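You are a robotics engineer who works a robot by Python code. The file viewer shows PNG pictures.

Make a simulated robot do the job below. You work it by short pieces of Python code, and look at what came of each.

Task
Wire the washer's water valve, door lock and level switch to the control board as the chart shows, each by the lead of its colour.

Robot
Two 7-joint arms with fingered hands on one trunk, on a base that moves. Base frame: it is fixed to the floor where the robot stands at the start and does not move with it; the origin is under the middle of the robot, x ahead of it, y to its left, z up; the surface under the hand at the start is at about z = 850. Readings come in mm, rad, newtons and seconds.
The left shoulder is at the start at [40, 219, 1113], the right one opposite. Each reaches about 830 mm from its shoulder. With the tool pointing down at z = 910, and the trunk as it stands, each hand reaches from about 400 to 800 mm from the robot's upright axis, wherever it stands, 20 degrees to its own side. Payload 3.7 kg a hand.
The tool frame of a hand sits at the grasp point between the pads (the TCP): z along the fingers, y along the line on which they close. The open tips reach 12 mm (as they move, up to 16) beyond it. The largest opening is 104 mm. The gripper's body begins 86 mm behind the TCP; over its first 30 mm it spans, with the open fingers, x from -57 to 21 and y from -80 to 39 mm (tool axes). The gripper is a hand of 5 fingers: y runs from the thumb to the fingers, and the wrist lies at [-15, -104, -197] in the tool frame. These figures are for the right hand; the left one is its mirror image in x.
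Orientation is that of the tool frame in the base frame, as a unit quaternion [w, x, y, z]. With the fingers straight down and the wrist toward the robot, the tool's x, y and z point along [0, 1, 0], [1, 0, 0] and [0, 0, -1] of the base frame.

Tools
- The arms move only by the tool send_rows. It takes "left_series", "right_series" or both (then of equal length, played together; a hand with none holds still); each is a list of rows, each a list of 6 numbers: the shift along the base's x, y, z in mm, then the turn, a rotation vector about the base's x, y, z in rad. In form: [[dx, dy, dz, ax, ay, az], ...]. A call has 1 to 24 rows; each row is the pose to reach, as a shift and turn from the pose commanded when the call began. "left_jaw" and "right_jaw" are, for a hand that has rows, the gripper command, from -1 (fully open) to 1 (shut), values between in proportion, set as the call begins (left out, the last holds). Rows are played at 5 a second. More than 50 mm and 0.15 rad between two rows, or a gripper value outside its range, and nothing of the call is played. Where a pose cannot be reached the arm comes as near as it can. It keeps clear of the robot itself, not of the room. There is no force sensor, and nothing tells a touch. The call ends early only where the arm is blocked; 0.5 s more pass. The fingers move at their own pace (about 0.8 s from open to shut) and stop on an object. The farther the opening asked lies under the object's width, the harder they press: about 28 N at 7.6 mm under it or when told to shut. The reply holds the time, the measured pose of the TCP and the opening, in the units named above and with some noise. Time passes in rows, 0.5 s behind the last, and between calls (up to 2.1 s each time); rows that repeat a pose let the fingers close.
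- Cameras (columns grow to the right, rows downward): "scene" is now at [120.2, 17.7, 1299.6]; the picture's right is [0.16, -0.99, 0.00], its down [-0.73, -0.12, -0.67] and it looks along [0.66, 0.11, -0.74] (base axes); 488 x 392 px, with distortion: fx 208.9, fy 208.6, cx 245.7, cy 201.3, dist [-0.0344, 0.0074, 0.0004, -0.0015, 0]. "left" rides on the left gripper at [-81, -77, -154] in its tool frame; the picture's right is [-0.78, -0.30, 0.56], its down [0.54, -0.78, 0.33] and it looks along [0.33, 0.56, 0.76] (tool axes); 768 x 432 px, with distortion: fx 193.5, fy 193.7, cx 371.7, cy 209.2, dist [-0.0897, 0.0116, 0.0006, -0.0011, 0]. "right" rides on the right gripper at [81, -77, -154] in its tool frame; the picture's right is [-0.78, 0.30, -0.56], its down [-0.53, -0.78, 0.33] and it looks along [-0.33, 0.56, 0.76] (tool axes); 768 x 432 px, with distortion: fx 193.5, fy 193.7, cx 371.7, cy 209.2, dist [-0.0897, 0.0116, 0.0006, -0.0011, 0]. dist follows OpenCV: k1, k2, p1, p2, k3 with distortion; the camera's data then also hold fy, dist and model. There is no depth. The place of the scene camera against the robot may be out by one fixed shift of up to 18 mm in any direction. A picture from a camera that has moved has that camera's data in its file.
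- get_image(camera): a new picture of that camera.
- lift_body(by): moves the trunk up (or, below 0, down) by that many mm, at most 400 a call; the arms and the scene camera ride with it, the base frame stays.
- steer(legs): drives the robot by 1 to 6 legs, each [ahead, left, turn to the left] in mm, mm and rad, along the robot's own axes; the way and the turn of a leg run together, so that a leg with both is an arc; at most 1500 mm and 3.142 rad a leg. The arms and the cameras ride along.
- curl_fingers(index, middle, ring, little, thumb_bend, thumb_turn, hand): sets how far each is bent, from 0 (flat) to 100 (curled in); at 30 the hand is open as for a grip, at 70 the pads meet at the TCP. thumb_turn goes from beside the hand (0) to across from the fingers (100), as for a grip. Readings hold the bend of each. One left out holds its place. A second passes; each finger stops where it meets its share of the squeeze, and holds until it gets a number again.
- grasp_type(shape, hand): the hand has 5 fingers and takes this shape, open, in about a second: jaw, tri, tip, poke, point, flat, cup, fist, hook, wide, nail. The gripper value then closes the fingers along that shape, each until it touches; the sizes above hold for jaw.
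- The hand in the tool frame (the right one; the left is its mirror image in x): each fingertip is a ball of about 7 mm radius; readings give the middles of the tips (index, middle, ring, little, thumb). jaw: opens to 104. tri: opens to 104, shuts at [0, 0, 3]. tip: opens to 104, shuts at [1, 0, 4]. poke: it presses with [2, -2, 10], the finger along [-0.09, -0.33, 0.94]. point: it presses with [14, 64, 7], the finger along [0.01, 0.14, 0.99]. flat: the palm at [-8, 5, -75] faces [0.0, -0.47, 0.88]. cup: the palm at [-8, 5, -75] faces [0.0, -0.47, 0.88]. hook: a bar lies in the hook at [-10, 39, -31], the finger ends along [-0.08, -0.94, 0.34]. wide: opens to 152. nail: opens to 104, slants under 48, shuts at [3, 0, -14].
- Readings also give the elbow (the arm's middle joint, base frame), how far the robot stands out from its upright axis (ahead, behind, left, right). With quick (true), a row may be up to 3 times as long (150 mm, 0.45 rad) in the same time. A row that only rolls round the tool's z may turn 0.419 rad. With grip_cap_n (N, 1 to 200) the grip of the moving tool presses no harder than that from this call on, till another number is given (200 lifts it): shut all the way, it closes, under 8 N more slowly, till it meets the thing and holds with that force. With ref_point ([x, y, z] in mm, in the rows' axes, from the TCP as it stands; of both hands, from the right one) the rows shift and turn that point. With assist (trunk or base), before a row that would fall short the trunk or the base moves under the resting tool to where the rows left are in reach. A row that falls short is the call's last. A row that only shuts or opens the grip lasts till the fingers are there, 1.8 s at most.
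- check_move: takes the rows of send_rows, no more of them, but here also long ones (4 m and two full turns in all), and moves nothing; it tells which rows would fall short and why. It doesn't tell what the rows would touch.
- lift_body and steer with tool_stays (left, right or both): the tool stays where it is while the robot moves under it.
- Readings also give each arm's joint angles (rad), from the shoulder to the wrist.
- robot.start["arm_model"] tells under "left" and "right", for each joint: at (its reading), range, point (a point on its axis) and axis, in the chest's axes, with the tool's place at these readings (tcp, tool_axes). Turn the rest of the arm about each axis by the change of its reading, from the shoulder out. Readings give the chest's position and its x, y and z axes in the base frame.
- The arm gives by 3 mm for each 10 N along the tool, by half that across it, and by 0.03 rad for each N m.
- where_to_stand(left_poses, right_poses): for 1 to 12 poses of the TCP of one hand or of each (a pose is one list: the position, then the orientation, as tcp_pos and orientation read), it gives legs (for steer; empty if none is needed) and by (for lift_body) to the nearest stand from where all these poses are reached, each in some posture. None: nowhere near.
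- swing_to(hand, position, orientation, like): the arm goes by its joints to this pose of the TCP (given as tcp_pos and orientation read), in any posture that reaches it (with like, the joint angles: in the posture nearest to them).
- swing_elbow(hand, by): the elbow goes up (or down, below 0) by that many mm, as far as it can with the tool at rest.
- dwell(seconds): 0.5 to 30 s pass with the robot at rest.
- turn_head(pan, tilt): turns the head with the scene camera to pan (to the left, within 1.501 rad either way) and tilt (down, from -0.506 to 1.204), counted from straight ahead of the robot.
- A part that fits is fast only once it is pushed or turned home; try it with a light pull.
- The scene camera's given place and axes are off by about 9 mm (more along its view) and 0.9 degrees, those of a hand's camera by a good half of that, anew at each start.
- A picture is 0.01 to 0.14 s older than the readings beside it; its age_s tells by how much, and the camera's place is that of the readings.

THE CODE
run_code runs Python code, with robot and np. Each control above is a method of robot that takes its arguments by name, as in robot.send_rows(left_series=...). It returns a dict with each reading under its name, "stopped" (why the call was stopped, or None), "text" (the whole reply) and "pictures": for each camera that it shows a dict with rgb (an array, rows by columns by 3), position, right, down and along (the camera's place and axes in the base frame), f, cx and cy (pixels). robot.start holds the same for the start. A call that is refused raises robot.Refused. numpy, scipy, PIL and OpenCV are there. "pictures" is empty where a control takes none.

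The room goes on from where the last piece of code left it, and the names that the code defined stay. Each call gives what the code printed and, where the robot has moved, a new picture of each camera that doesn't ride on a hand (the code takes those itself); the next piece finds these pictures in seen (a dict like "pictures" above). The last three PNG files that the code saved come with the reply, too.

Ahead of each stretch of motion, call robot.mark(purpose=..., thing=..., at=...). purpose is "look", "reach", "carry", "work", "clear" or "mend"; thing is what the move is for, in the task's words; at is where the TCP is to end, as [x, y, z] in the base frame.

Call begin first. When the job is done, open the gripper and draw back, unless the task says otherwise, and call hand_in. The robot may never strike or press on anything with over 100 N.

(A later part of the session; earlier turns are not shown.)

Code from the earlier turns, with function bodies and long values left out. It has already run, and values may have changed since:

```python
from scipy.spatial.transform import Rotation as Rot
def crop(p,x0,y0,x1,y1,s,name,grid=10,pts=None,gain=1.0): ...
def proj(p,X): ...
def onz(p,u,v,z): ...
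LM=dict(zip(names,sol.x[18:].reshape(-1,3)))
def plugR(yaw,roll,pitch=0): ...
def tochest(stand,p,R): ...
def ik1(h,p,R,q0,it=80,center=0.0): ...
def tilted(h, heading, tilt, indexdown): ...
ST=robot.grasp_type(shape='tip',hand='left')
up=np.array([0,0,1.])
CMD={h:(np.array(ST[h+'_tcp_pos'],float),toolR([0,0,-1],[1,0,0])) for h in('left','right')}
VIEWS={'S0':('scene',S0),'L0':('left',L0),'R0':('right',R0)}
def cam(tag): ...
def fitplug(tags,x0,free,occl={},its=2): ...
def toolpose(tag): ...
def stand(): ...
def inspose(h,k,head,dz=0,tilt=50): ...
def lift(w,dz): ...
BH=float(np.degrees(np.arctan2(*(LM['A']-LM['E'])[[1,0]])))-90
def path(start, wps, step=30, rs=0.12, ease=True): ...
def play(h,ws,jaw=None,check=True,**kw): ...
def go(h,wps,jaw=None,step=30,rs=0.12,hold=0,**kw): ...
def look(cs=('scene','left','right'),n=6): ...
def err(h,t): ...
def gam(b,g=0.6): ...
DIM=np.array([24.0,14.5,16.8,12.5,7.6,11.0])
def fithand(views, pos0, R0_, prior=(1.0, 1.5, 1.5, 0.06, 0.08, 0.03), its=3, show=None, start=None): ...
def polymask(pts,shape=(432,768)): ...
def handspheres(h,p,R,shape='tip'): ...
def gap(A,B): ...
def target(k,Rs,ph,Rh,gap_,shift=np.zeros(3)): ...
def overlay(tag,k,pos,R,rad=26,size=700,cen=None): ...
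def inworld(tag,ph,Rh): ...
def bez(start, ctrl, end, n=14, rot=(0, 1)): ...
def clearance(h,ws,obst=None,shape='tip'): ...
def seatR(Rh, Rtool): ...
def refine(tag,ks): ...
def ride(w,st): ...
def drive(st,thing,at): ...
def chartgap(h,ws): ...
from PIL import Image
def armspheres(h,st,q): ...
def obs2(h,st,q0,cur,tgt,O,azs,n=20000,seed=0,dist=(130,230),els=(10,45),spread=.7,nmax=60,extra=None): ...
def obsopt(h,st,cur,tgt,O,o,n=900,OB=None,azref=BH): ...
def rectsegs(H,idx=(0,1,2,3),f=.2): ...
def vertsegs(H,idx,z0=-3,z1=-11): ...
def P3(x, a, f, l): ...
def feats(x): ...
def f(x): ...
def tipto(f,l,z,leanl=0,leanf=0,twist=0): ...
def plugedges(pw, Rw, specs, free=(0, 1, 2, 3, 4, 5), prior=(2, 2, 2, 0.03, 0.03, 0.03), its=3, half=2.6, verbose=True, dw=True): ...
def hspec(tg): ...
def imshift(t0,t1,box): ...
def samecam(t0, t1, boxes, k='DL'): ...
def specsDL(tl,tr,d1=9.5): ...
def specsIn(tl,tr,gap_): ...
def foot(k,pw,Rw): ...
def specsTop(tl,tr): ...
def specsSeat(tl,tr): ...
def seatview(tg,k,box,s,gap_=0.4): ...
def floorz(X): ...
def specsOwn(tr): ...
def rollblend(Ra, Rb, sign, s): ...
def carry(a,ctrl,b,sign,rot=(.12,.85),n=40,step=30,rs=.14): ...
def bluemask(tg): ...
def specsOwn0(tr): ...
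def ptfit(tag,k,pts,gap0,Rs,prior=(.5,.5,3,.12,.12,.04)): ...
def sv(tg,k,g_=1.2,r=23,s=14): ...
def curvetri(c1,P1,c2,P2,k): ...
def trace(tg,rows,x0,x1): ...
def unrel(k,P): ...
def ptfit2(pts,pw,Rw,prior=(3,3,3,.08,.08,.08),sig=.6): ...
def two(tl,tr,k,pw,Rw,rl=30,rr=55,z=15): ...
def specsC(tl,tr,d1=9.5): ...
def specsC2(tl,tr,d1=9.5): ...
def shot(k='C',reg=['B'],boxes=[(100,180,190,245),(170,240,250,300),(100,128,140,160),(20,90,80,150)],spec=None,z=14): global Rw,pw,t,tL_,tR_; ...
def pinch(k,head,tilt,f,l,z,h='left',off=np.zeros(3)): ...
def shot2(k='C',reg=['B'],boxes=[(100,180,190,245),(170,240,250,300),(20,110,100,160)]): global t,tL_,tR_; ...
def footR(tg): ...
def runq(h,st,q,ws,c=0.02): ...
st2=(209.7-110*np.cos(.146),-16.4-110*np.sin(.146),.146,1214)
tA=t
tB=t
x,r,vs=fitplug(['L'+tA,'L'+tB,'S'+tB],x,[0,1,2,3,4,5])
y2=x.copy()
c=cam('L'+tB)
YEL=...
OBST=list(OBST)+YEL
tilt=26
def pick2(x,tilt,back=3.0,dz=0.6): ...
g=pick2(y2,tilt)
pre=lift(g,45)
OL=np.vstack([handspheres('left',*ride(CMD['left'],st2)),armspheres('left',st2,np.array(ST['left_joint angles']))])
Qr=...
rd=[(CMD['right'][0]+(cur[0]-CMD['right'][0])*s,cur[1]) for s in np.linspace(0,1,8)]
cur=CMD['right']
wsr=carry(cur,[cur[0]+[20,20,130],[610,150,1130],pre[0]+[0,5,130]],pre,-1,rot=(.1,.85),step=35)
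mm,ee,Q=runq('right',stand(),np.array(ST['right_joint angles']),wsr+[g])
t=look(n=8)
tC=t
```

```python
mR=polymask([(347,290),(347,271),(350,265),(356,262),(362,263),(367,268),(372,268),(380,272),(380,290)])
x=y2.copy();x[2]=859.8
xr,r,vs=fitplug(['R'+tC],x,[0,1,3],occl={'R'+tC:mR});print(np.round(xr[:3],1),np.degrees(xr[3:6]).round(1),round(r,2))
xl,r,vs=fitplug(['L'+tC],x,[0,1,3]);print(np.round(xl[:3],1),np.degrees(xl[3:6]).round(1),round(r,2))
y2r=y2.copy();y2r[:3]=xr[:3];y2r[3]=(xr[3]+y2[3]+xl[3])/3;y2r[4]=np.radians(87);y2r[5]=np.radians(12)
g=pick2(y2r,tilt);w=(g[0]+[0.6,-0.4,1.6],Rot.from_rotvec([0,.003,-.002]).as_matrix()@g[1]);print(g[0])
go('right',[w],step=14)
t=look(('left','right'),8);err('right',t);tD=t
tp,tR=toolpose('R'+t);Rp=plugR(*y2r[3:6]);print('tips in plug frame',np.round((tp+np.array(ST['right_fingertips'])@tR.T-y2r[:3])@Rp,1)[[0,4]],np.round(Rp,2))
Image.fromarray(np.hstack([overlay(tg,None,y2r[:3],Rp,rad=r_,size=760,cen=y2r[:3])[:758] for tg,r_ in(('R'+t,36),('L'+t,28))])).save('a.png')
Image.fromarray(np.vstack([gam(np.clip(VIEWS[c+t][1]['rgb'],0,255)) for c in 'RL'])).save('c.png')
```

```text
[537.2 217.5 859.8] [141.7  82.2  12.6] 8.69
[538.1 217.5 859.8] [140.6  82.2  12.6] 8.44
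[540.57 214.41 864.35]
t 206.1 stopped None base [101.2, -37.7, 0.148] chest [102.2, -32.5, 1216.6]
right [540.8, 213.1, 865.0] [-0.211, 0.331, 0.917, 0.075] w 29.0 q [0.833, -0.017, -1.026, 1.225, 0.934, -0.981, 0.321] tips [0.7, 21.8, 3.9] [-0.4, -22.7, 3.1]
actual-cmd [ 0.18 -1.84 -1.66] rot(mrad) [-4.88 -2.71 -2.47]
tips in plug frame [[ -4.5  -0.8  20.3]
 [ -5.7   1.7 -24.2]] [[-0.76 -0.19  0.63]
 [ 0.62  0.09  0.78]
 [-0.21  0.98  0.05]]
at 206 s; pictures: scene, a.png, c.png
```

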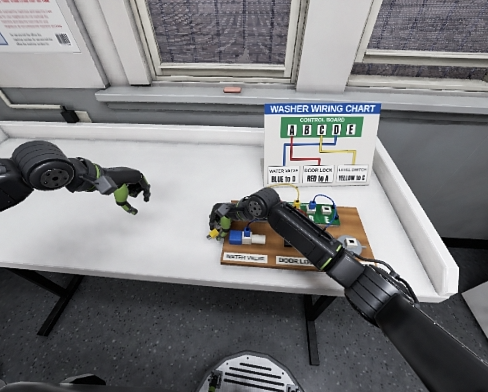

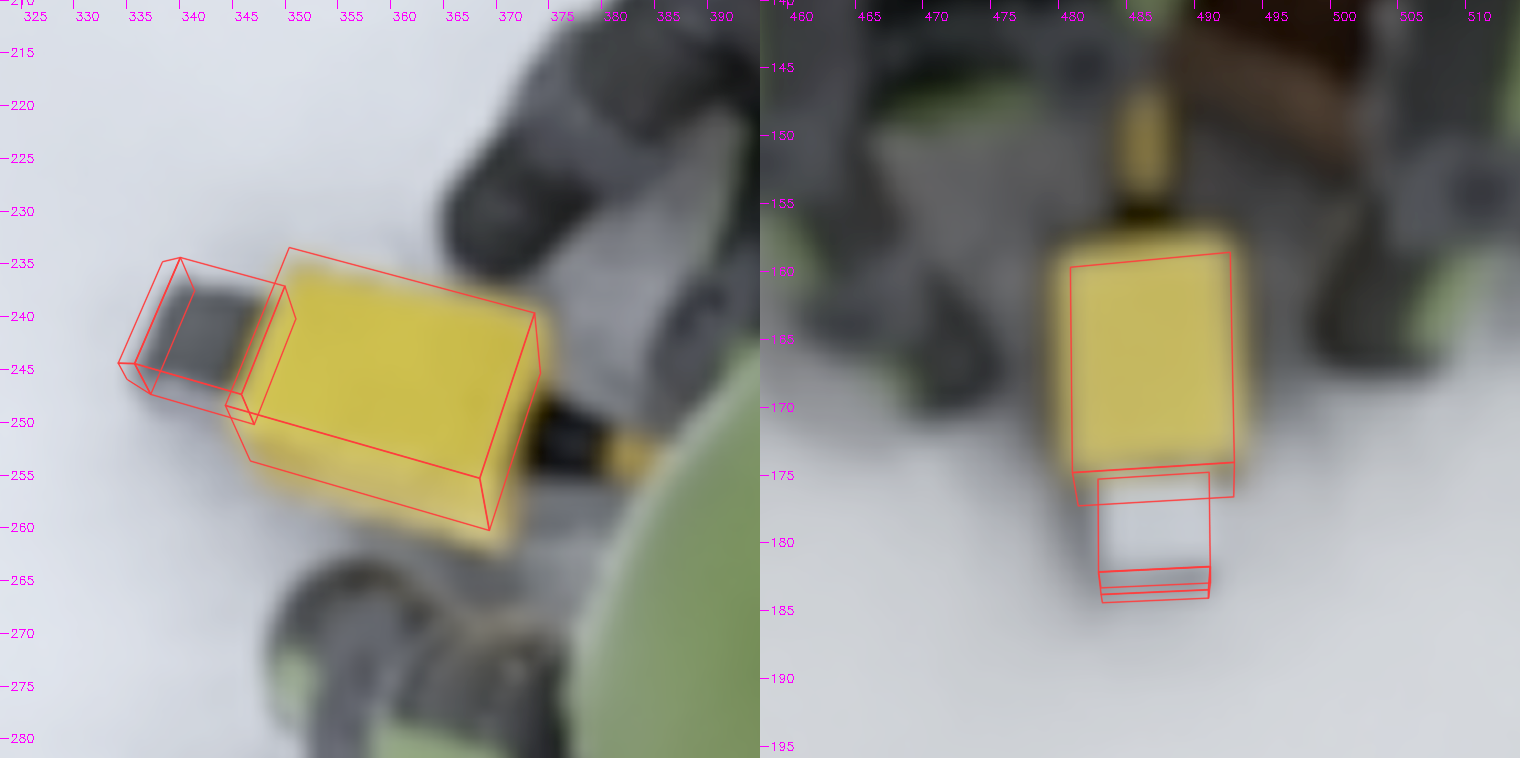

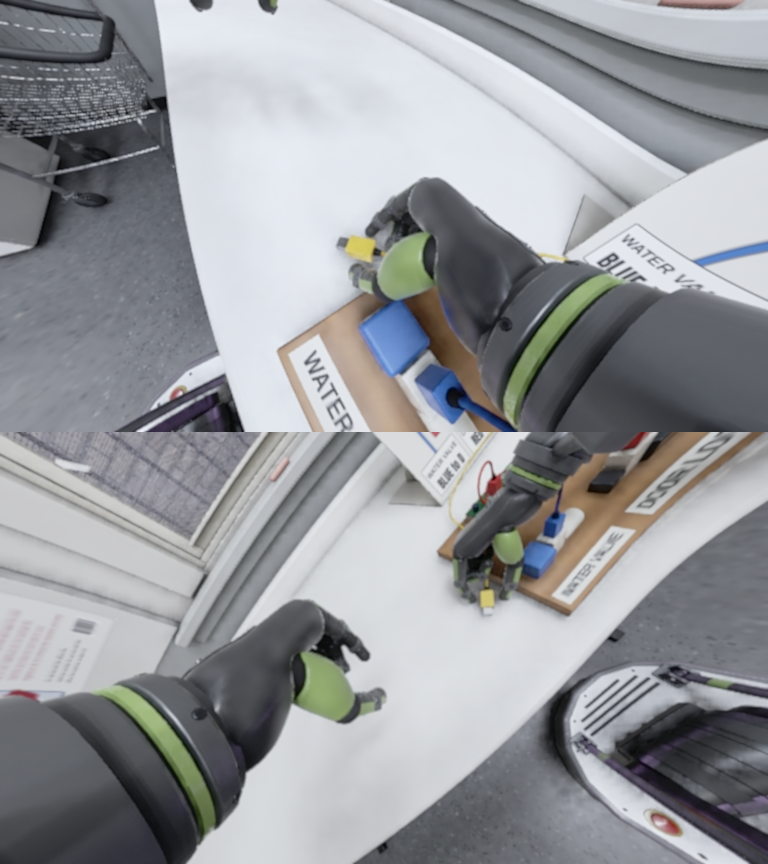

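```python
xr,r,vs=fitplug(['R'+tD],y2r,[0,1,3,4,5]);print(np.round(xr[:3],1),np.degrees(xr[3:6]).round(1),round(r,2))
xr2,r,vs=fitplug(['R'+tD],y2r,[0,1,3]);print(np.round(xr2[:3],1),np.degrees(xr2[3:6]).round(1),round(r,2))
xl,r,vs=fitplug(['L'+tD],y2r,[0,1,3]);print(np.round(xl[:3],1),np.degrees(xl[3:6]).round(1),round(r,2))
tp,tR=toolpose('R'+tD);T=tp+np.array(ST['right_fingertips'])@tR.T
for x in(xr,xr2):print('tips in plug frame',np.round((T-x[:3])@plugR(*x[3:6]),1)[[0,4]])
print('tips in L view',proj(cam('L'+tD),T[[0,4]]),proj(cam('L'+tD),xr2[:3]),proj(cam('L'+tD),xl[:3]))
Image.fromarray(np.hstack([overlay('R'+tD,None,x[:3],plugR(*x[3:6]),rad=30,size=760,cen=x[:3])[:758] for x in(xr,xr2)])).save('a.png')
```

```text
[537.5 216.  859.8] [141.9  95.3  13.9] 13.87
[537.5 216.1 859.8] [142.3  87.   12. ] 13.49
[538.3 218.2 859.8] [144.5  87.   12. ] 12.14
tips in plug frame [[ -3.8   2.3  21.1]
 [ -4.1  -1.5 -23.3]]
tips in plug frame [[ -4.   -0.7  21.1]
 [ -4.    2.  -23.3]]
tips in L view [[473.1  166.66]
 [504.28 162.85]] [[487.59 167.44]] [[486.04 167.99]]
at 206 s; pictures: a.png
```

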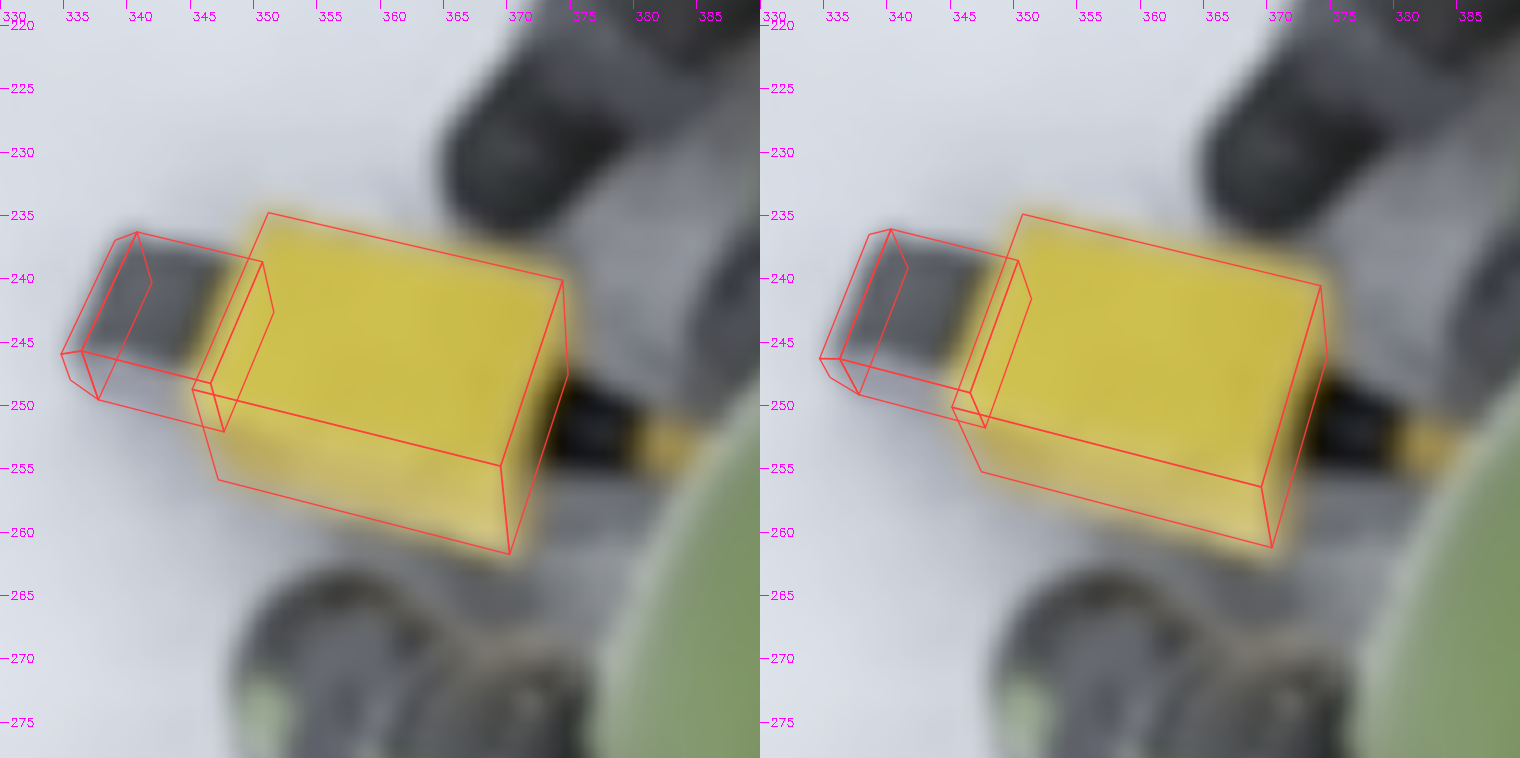

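```python
xm=xr2.copy();xm[4]=np.radians(90);xm[5]=np.radians(13)
play('right',[CMD['right']]*4,jaw=1,grip_cap_n=18)
t=look(('left','right'),8);err('right',t);tE=t;print(ST['right_fingertips'])
Image.fromarray(np.hstack([overlay(tg,None,x[:3],plugR(*x[3:6]),rad=r_,size=760,cen=x[:3])[:758] for tg,r_,x in(('R'+t,32,xm),('L'+t,24,xl))])).save('a.png')
```

```text
t 208.2 stopped None base [101.2, -37.7, 0.148] chest [102.3, -32.5, 1216.6]
right [541.0, 213.3, 865.4] [-0.211, 0.331, 0.917, 0.075] w 9.7 q [0.833, -0.017, -1.026, 1.225, 0.932, -0.981, 0.323] tips [0.3, 12.2, 3.7] [-0.6, -15.0, 2.4]
actual-cmd [ 0.34 -1.69 -1.3 ] rot(mrad) [-4.54 -3.51 -2.73]
[[0.3, 12.2, 3.7], [-8.6, -2.9, -57.4], [-24.9, -6.5, -65.4], [-37.6, -6.1, -69.6], [-0.6, -15.0, 2.4]]
at 208 s; pictures: scene, a.png
```

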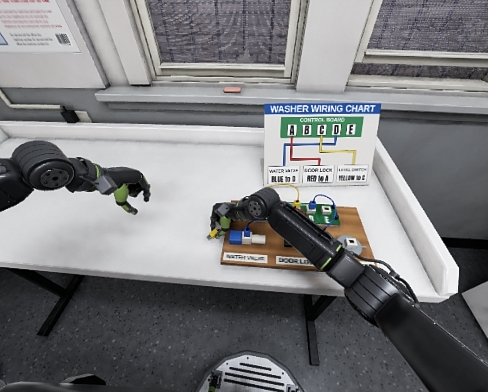

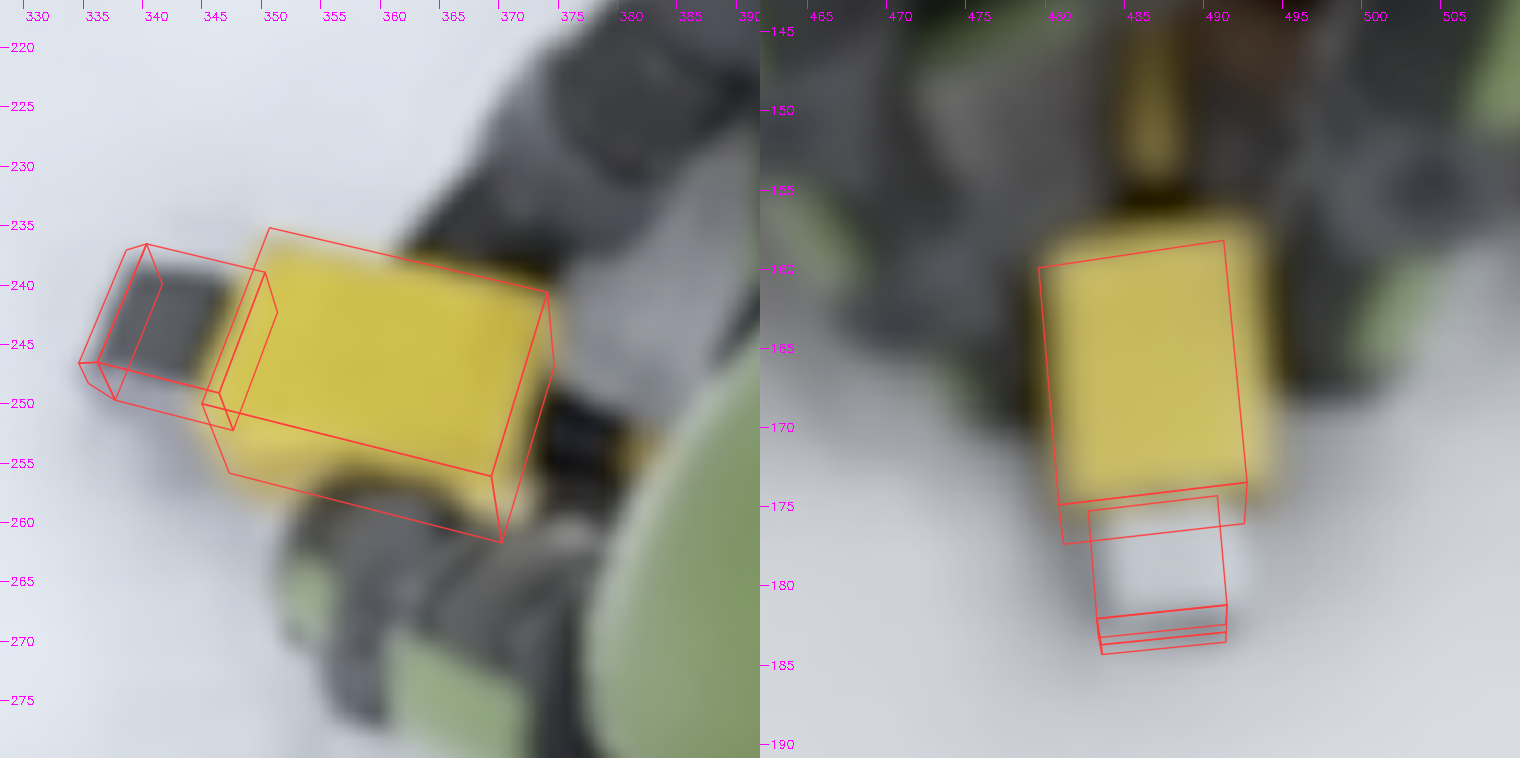

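```python
mR=polymask([(350,280),(351,262),(354,257),(359,255),(365,256),(369,260),(374,258),(380,258),(380,280)])|polymask([(360,237.3),(376,240.5),(385,240),(385,220),(365,220)])|polymask([(374,246),(385,246),(385,260),(371.5,260)])
sh=[];pf,Rf=fithand([(cam('R'+tE),0.85,mR)],xm[:3],plugR(*xm[3:6]),prior=(2,.4,2,.05,.06,.04),show=sh)
tp,tR=toolpose('R'+tE);ph,Rh=tR.T@(pf-tp),tR.T@Rf;print('ph',ph,np.round(Rh,3),pf)
Image.fromarray(np.hstack([sh[0],overlay('R'+tE,None,pf,Rf,rad=30,size=880,cen=pf)[:880]])).save('a.png')
gy=CMD['right'];w0=inspose('right','LS',0);Rs=seatR(Rh,w0[1]);hS=target('LS',Rs,ph,Rh,10);print(hS[0],np.round(hS[1],2),np.degrees(np.linalg.norm(Rot.from_matrix(hS[1]@w0[1].T).as_rotvec())))
wsr=carry(gy,[gy[0]+[0,5,300],[610,0,1260],hS[0]+[-10,-10,230]],hS,-1,rot=(.12,.85),step=35)
mm,ee,Q=runq('right',stand(),np.array(ST['right_joint angles']),wsr);print(len(wsr),round(mm,2),round(ee),np.round(Q[-1],2),np.abs(np.diff(Q,axis=0)).max().round(2))
rear=[w[0]+w[1]@(ph-Rh[:,0]*20) for w in wsr]
OL=np.vstack([handspheres('left',*CMD['left']),armspheres('left',stand(),np.array(ST['left_joint angles']))])
for w,r_,c_,q in zip(wsr,rear,clearance('right',wsr),Q):print(np.round(w[0]),'axis',np.round(w[1]@Rh[:,0],1),'toC',round(np.linalg.norm(r_-LM['C']-35*up)),c_,round(gap(handspheres('right',*w),OL)),np.round(q,1))
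```

```text
shift [-0.01  0.48 -0.98] rot deg [ 2.57  0.54 -0.83] sd [0.15 0.36 0.18] [0.96 0.55 0.97] rms 0.55
ph [ 3.1  -0.66  6.37] [[ 0.77  0.64  0.01]
 [-0.04  0.03  1.  ]
 [ 0.64 -0.77  0.05]] [536.79 215.35 860.27]
[ 599.18 -186.37  943.25] [[-0.63 -0.25  0.74]
 [-0.13  0.97  0.22]
 [-0.77  0.04 -0.64]] 3.0693105707393404
23 0.34 0 [ 0.61  1.27 -0.96  2.03  1.65 -0.38 -1.59] 0.19
[541. 214. 883.] axis [-0.8  0.6 -0.2] toC 261 (15, 18) 165 [ 0.9 -0.  -1.1  1.2  1.  -0.9  0.4]
[542. 212. 918.] axis [-0.8  0.6 -0.2] toC 255 (49, 41) 151 [ 1.   0.  -1.2  1.3  1.1 -1.   0.5]
[543. 208. 952.] axis [-0.8  0.6 -0.2] toC 250 (84, 58) 145 [ 1.1  0.1 -1.2  1.3  1.1 -1.   0.5]
[546. 200. 986.] axis [-0.8  0.6 -0.2] toC 247 (93, 76) 149 [ 1.2  0.1 -1.2  1.4  1.2 -1.   0.6]
[ 548.  190. 1019.] axis [-0.8  0.6 -0.3] toC 246 (125, 90) 161 [ 1.2  0.1 -1.2  1.4  1.2 -1.   0.6]
[ 552.  176. 1050.] axis [-0.8  0.6 -0.3] toC 247 (136, 104) 172 [ 1.3  0.2 -1.2  1.5  1.3 -1.   0.6]
[ 556.  158. 1080.] axis [-0.8  0.5 -0.3] toC 248 (165, 117) 190 [ 1.4  0.3 -1.2  1.6  1.3 -1.   0.5]
[ 561.  136. 1106.] axis [-0.8  0.5 -0.4] toC 251 (191, 133) 213 [ 1.4  0.3 -1.2  1.6  1.3 -1.   0.5]
[ 566.  111. 1129.] axis [-0.7  0.5 -0.5] toC 253 (213, 150) 229 [ 1.4  0.4 -1.2  1.7  1.4 -1.   0.4]
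[ 571.   82. 1148.] axis [-0.7  0.4 -0.6] toC 256 (231, 165) 250 [ 1.5  0.5 -1.2  1.8  1.4 -1.   0.3]
[ 577.   51. 1162.] axis [-0.7  0.4 -0.6] toC 258 (244, 180) 274 [ 1.5  0.6 -1.1  1.8  1.4 -1.   0.1]
[ 581.   19. 1169.] axis [-0.6  0.3 -0.7] toC 260 (251, 194) 299 [ 1.5  0.7 -1.1  1.9  1.5 -1.  -0. ]
[ 585.  -13. 1171.] axis [-0.5  0.3 -0.8] toC 260 (253, 190) 323 [ 1.4  0.8 -1.1  2.   1.5 -1.  -0.2]
[ 588.  -45. 1166.] axis [-0.4  0.2 -0.9] toC 259 (249, 185) 347 [ 1.4  0.9 -1.   2.   1.5 -0.9 -0.4]
[ 591.  -77. 1156.] axis [-0.3  0.2 -0.9] toC 256 (239, 179) 370 [ 1.3  1.  -1.   2.1  1.6 -0.9 -0.6]
[ 593. -106. 1138.] axis [-0.2  0.1 -1. ] toC 250 (223, 168) 393 [ 1.2  1.1 -1.   2.1  1.6 -0.9 -0.8]
[ 594. -132. 1115.] axis [-0.1  0.1 -1. ] toC 243 (201, 149) 415 [ 1.1  1.2 -0.9  2.1  1.6 -0.8 -0.9]
[ 595. -153. 1088.] axis [-0.1  0.  -1. ] toC 233 (174, 130) 435 [ 1.   1.3 -0.9  2.2  1.6 -0.7 -1.1]
[ 596. -169. 1057.] axis [ 0.  0. -1.] toC 223 (144, 106) 452 [ 0.9  1.3 -0.9  2.2  1.6 -0.6 -1.2]
[ 597. -179. 1024.] axis [ 0.  0. -1.] toC 213 (111, 84) 469 [ 0.8  1.3 -1.   2.1  1.6 -0.5 -1.4]
[ 598. -185.  990.] axis [ 0.  0. -1.] toC 204 (77, 66) 481 [ 0.7  1.3 -1.   2.1  1.6 -0.4 -1.5]
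[ 599. -187.  955.] axis [ 0.  0. -1.] toC 196 (43, 54) 491 [ 0.6  1.3 -1.   2.1  1.6 -0.4 -1.6]
[ 599. -186.  943.] axis [ 0.  0. -1.] toC 194 (30, 52) 495 [ 0.6  1.3 -1.   2.   1.7 -0.4 -1.6]
at 208 s; pictures: a.png
```

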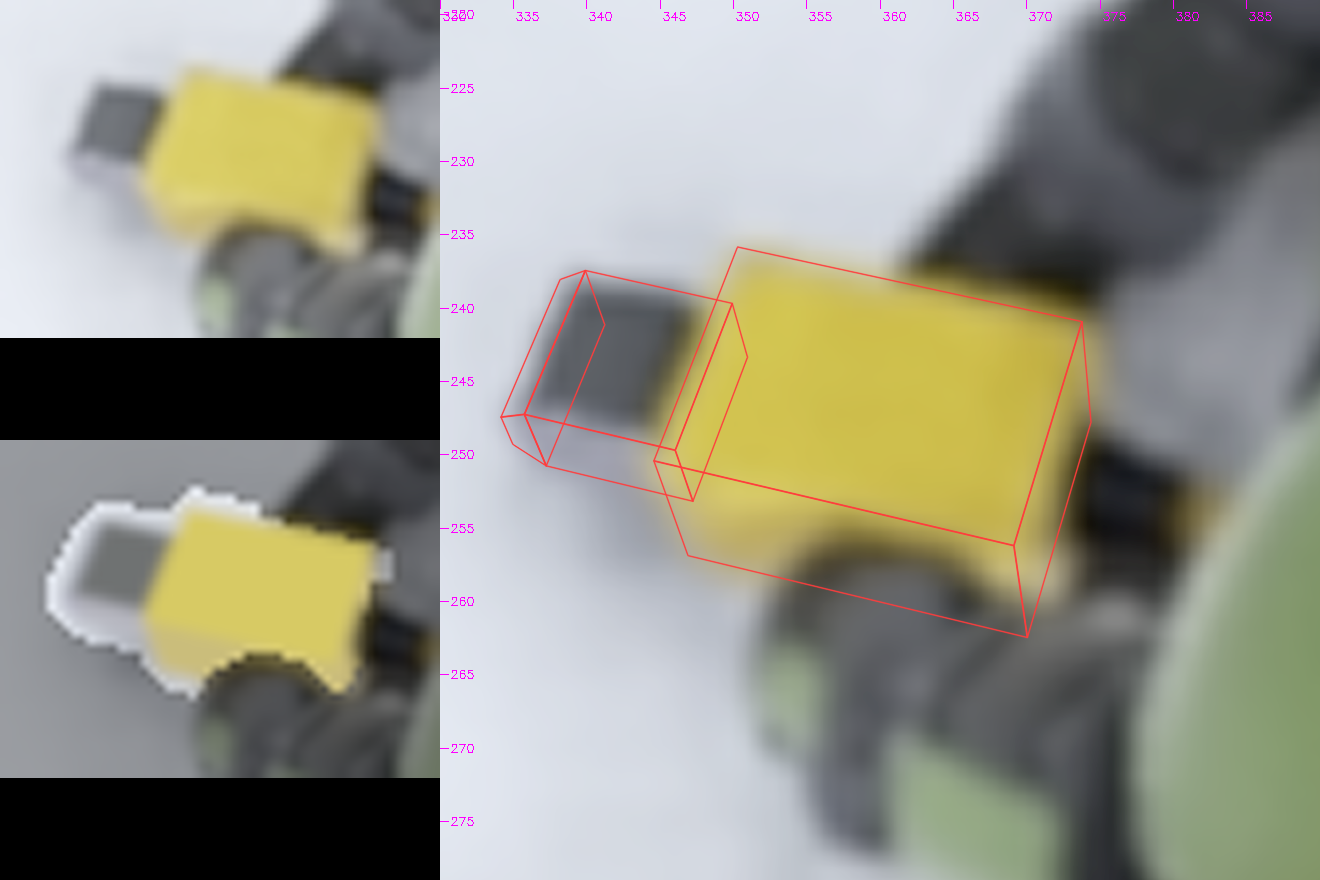

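```python
robot.mark(purpose='carry',thing='yellow lead, second plug to the level switch',at=hS[0].tolist())
play('right',wsr[:14])
t=look(n=6);err('right',t)
pw,Rw=inworld('R'+t,ph,Rh)
Image.fromarray(overlay('R'+t,None,pw,Rw,rad=32,size=640,cen=pw)).save('a.png')
Image.fromarray(gam(crop(cam('S'+t),170,60,420,300,4.5,None),0.8)).save('b.png')
Image.fromarray(np.vstack([gam(np.clip(VIEWS[c+t][1]['rgb'],0,255)) for c in 'RL'])).save('c.png')
```

```text
t 212.1 stopped None base [101.2, -37.7, 0.148] chest [103.5, -34.6, 1216.1]
right [584.9, -46.4, 1165.5] [0.214, 0.034, 0.964, 0.153] w 9.6 q [1.075, 0.688, -0.569, 2.028, 1.396, -1.274, -0.421] tips [0.3, 12.2, 3.7] [-0.6, -15.0, 2.4]
actual-cmd [-2.5  -1.68 -1.81] rot(mrad) [-2.25  0.57 -0.02]
at 213 s; pictures: scene, a.png, b.png, c.png
```

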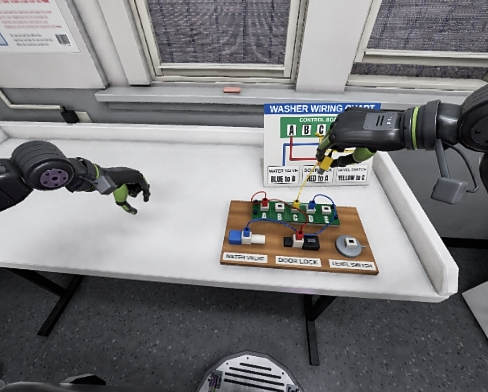

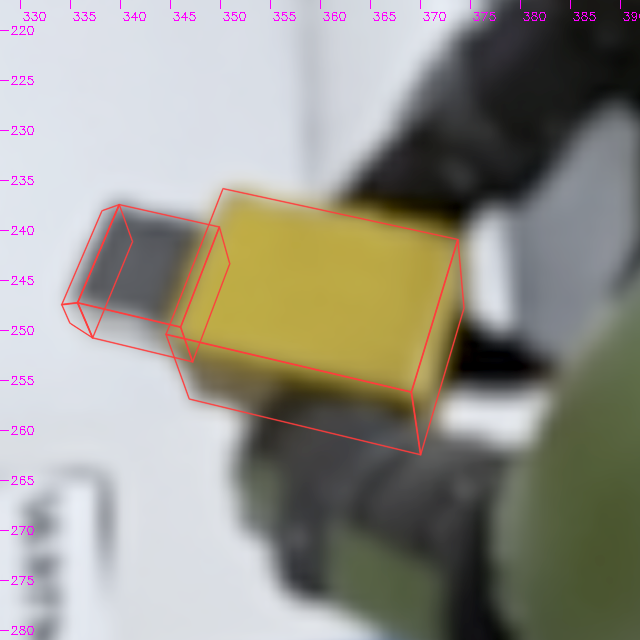

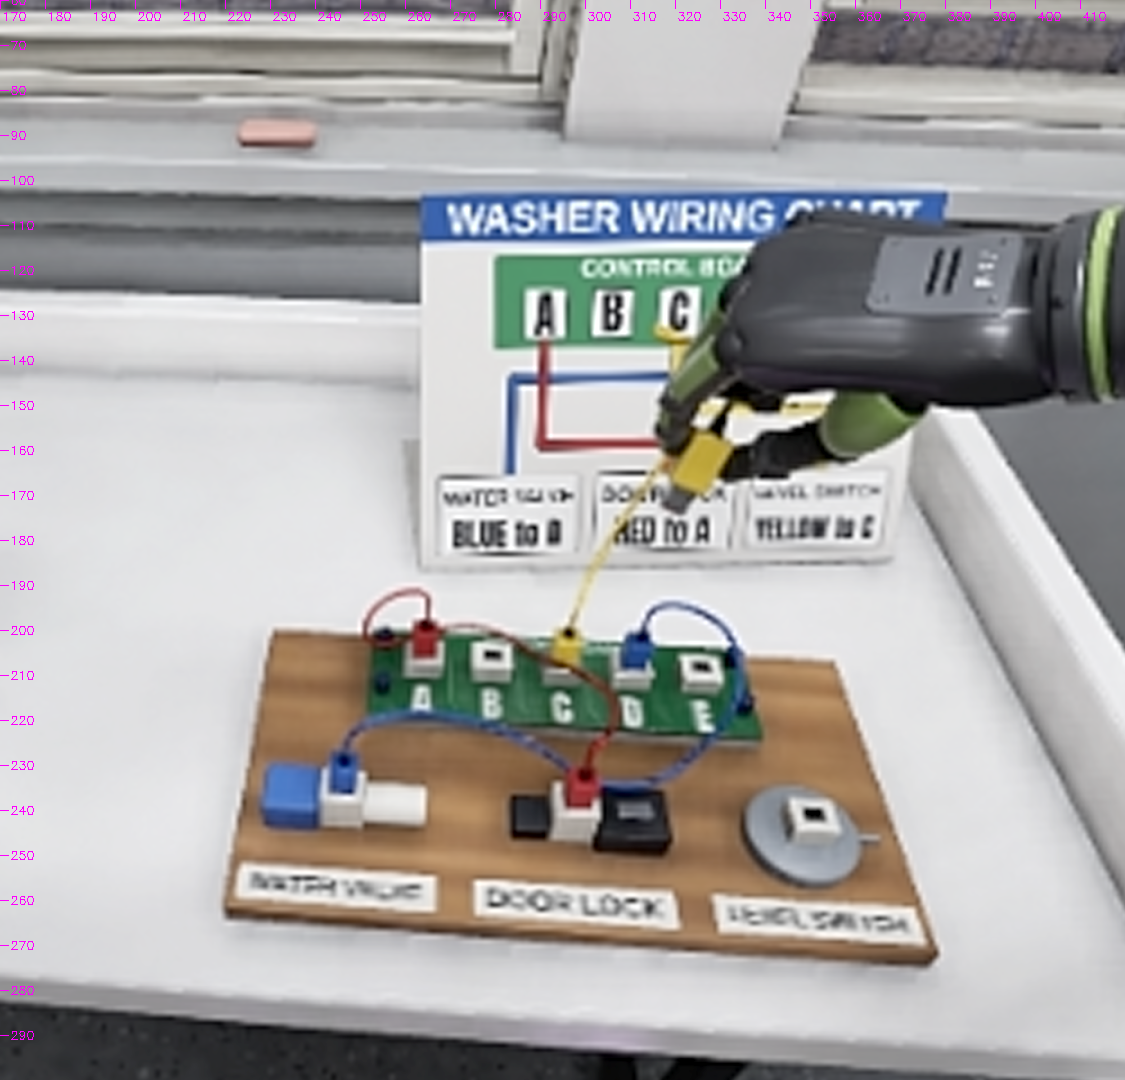

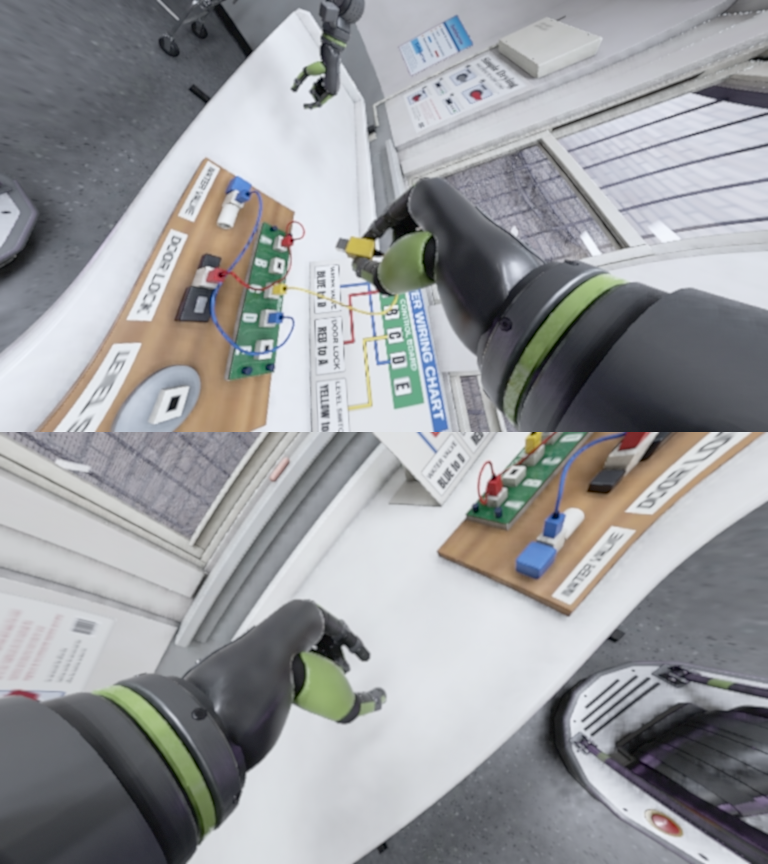

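```python
play('right',wsr[14:])
t=look(n=8);err('right',t);tF=t
pw,Rw=inworld('R'+t,ph,Rh);foot('LS',pw,Rw)
Image.fromarray(np.hstack([overlay('R'+t,'LS',pw,Rw,rad=36,size=760,cen=LM['LS']+12*up)[:758],overlay('S'+t,'LS',pw,Rw,rad=20,size=760,cen=LM['LS']+12*up)[:758]])).save('a.png')
Image.fromarray(gam(crop(cam('S'+t),200,90,488,330,4,None),0.8)).save('b.png')
Image.fromarray(np.vstack([gam(np.clip(VIEWS[c+t][1]['rgb'],0,255)) for c in 'RL'])).save('c.png')
```

```text
t 215.6 stopped None base [101.2, -37.8, 0.148] chest [102.2, -34.8, 1215.9]
right [598.7, -186.3, 942.5] [0.417, -0.103, 0.9, 0.073] w 9.6 q [0.173, 1.065, -0.367, 2.035, 1.51, -0.663, -1.595] tips [0.3, 12.2, 3.7] [-0.6, -15.0, 2.4]
actual-cmd [ 0.2  -0.23 -1.54] rot(mrad) [ 1.55  5.41 -6.38]
tip: fwd -0.02 left -0.20 up 8.44 | axis lean fwd -0.3 left 0.2 deg | twist -0.4
foot fwd 0.0 left -0.2 gap 21.5
at 216 s; pictures: scene, a.png, b.png, c.png
```

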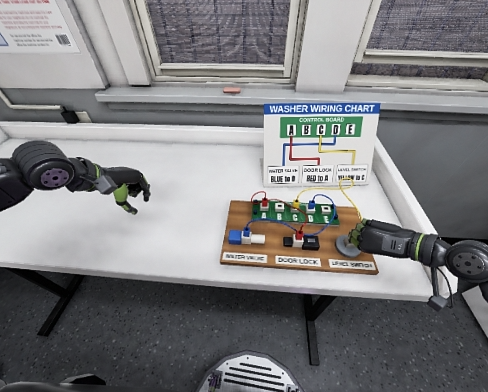

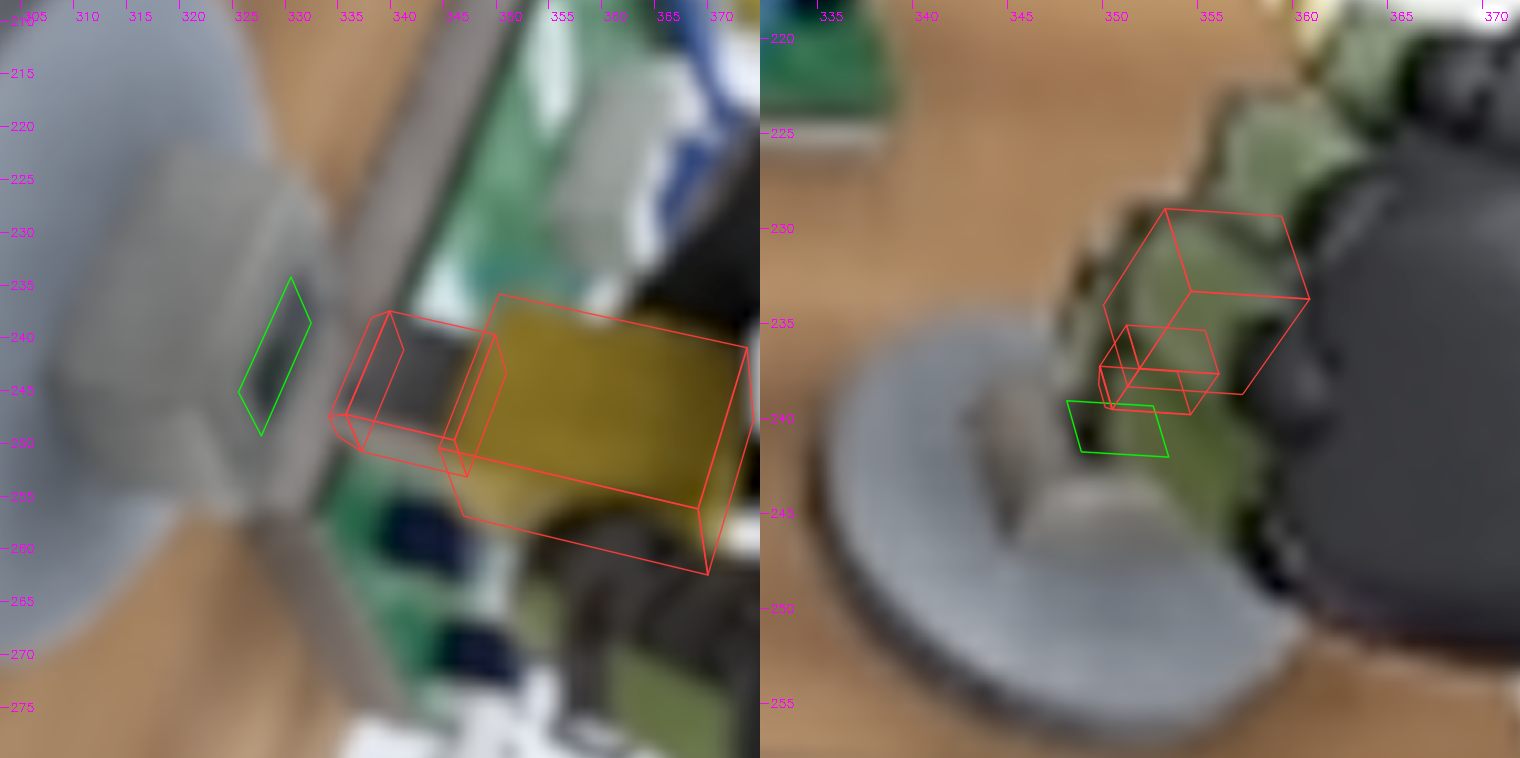

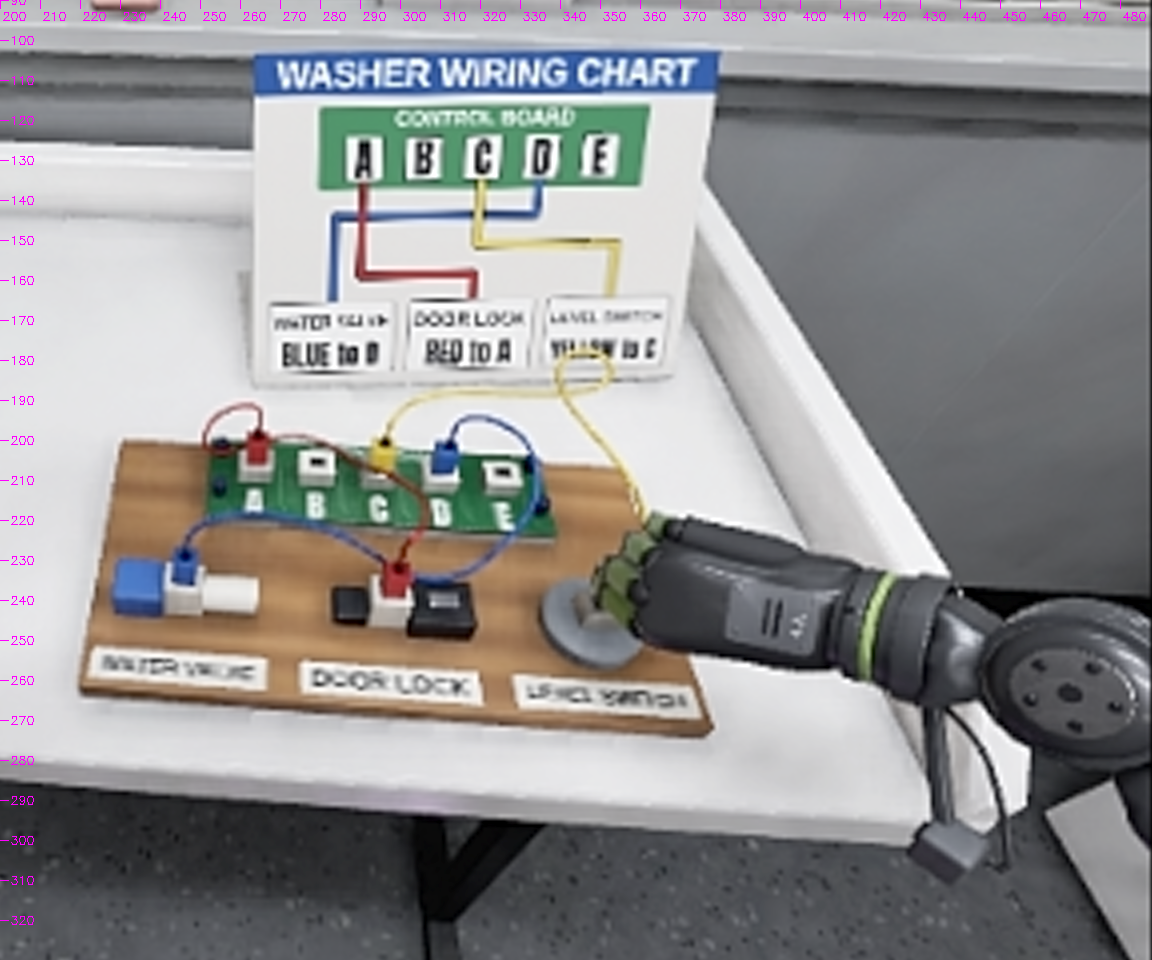

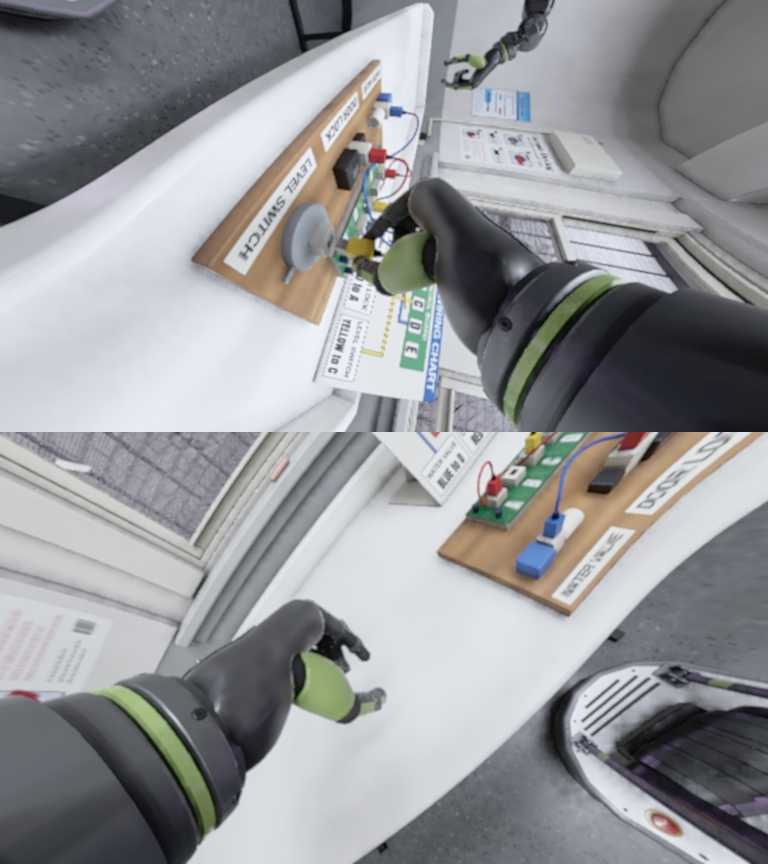

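```python
OBST=[o for o in OBST if not any(o is y_ for y_ in YEL)]
OBST+=[[*p_,10] for p_ in[(690,-14,960),(715,-30,985),(740,-80,985),(760,-130,975),(740,-170,1000),(700,-150,1010),(660,-170,1010),(620,-185,1000)]]
st=stand();qR=np.array(ST['right_joint angles']);hL2=inspose('right','LS',0,6,20);qb=ik1('right',*tochest(st,*hL2),qR,40,.02)[0]
O=np.vstack([handspheres('right',*CMD['right']),handspheres('right',*hL2)[[2,6,13,14,15,16,17,18,19,20,21]],armspheres('right',st,qR),armspheres('right',st,qb)])
cur=CMD['left'];q0=np.array(ST['left_joint angles']);tg_=LM['LS']+2*up
c_=obs2('left',st,q0,cur,tg_,O,[(BH+115,BH+160)],n=20000,seed=5,dist=(170,280),els=(13,35),spread=.9,nmax=50)
c_=sorted(c_,key=lambda o:o[5]/200+.4*o[6]-min(o[7],.4))
for o in c_[:10]:print(round(o[0],2),np.round(o[1]),'az',round(o[3]-BH),'el',round(o[4]),'d',round(o[5]),'ang',round(o[6],2),'m',round(o[7],2),np.round(o[8],1),np.round(o[9]),round(o[10]))
outs=[obsopt('left',st,cur,tg_,O,o,n=700,azref=BH+135) for o in c_[:4]];print([round(o[0],2) for o in outs])
```

```text
1.84 [ 647.  -89. 1010.] az 137 el 32 d 197 ang 1.1 m 0.21 [ 0.9  0.2 -1.4  1.8 -0.5 -0.9  0.9] [543. 202.] 50
1.93 [ 661.  -46. 1008.] az 126 el 24 d 184 ang 1.3 m 0.21 [ 1.1  0.2 -1.5  1.8 -0.4 -1.1  0.5] [507.  50.] 50
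1.64 [ 640.  -67. 1025.] az 140 el 31 d 193 ang 1.17 m 0.17 [ 0.8  0.2 -1.3  1.8 -0.9 -1.   1.3] [602. 257.] 70
1.82 [451. -24. 890.] az 146 el 33 d 274 ang 0.25 m 0.2 [ 1.3  0.3 -1.7  2.   0.8 -1.5  1.4] [378.  37.] 114
2.27 [655. -23. 993.] az 122 el 24 d 214 ang 1.1 m 0.24 [ 0.9  0.4 -1.4  1.8 -0.4 -0.9  0.8] [547.  98.] 92
1.83 [ 643.  -72. 1027.] az 138 el 33 d 198 ang 1.19 m 0.19 [ 1.1  0.2 -1.5  1.8 -0.3 -1.2  0.6] [542. 126.] 48
1.87 [478. -74. 907.] az 158 el 32 d 272 ang 0.18 m 0.16 [ 1.2  0.1 -1.7  2.   0.5 -1.6  1.5] [384. 110.] 65
1.94 [ 647.  -89. 1023.] az 132 el 25 d 191 ang 1.33 m 0.18 [ 0.9  0.2 -1.4  1.8 -0.6 -0.8  0.8] [547. 162.] 46
2.42 [ 653.  -41. 1007.] az 121 el 28 d 228 ang 1.13 m 0.25 [ 0.6  0.3 -1.1  1.7 -0.9 -0.5  1.4] [585. 243.] 106
2.33 [ 663.  -53. 1030.] az 120 el 26 d 210 ang 1.29 m 0.22 [ 0.8  0.3 -1.2  1.7 -0.8 -0.5  1.1] [604. 176.] 94
[621.  -5. 988.] az 152 el 25 d 178 ang 0.98 m 0.49 sens 1.75 pen 0.00 [607.  66.] [ 0.6  0.1 -1.2  1.8 -0.8 -1.3  0.7] gaps 69 64 138 32
[ 620.  -34. 1019.] az 155 el 17 d 159 ang 1.31 m 0.47 sens 1.95 pen 0.00 [614.  74.] [ 0.6  0.1 -1.3  1.7 -1.2 -1.2  0.7] gaps 81 60 125 31
[603.  -2. 990.] az 155 el 24 d 189 ang 1.00 m 0.49 sens 1.64 pen 0.00 [624. 101.] [ 0.5  0.1 -1.2  1.8 -1.  -1.3  0.8] gaps 68 74 150 32
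[487.  34. 918.] az 149 el 37 d 256 ang 0.49 m 0.34 sens 1.23 pen 0.00 [609.  65.] [ 1.6  0.1 -2.1  2.1  0.8 -1.7  2.3] gaps 31 119 201 34
[np.float64(1.92), np.float64(1.91), np.float64(1.95), np.float64(2.09)]
at 216 s; pictures: none, as the robot has not moved
```

```python
wo=(outs[0][1],outs[0][2])
wsl=path(cur,bez(cur,[[510,250,1060],wo[0]+[-30,60,60]],wo,n=30,rot=(.1,.95)),step=35,rs=.12)
mm,ee,Q=runq('left',st,q0,wsl);print(len(wsl),round(mm,2),round(ee),np.round(Q[-1],2),np.abs(np.diff(Q,axis=0)).max().round(2))
cl=clearance('left',wsl);print(cl,[round(min(gap(handspheres('left',*w),O),gap(armspheres('left',st,q),O))) for w,q in zip(wsl,Q)],[round(gap(armspheres('left',st,q),np.array(OBST))) for q in Q])
assert ee<3 and mm>.12 and min(c[1] for c in cl)>25 and min(c[0] for c in cl)>30
robot.mark(purpose='look',thing='yellow plug over the level switch socket',at=wo[0].tolist())
play('left',wsl)
t=look(n=8);err('left',t);err('right',t);tL_,tR_='L'+t,'R'+t
pw,Rw=inworld(tR_,ph,Rh);foot('LS',pw,Rw)
two(tR_,tL_,'LS',pw,Rw,32,55,14)
Image.fromarray(np.vstack([gam(np.clip(VIEWS[c+t][1]['rgb'],0,255)) for c in 'RL'])).save('c.png')
```

```text
14 0.16 0 [ 0.71  0.14 -1.31  1.8  -0.74 -1.43  0.79] 0.22
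[(154, 255), (163, 229), (169, 204), (174, 179), (176, 154), (177, 130), (132, 105), (121, 84), (117, 63), (111, 50), (102, 41), (90, 38), (76, 34), (69, 32)] [318, 318, 318, 318, 318, 318, 285, 248, 211, 175, 139, 103, 73, 64] [372, 354, 334, 313, 291, 270, 249, 228, 207, 187, 164, 144, 131, 129]
t 219.6 stopped None base [101.2, -37.7, 0.148] chest [103.2, -37.3, 1214.0]
left [621.7, -5.4, 989.8] [0.096, 0.675, 0.569, 0.461] w 30.3 q [1.237, 0.129, -1.836, 1.813, -0.319, -1.724, 1.248] tips [-0.2, 23.6, 4.1] [-0.6, -22.7, 3.4]
actual-cmd [0.65 0.04 0.77] rot(mrad) [ 3.93  3.43 -2.19]
actual-cmd [ 0.3  -0.64 -0.77] rot(mrad) [4.14 2.25 1.27]
tip: fwd 0.11 left -0.54 up 9.22 | axis lean fwd -0.1 left 0.3 deg | twist 0.1
foot fwd 0.1 left -0.6 gap 22.3
at 220 s; pictures: scene, a.png, c.png
```

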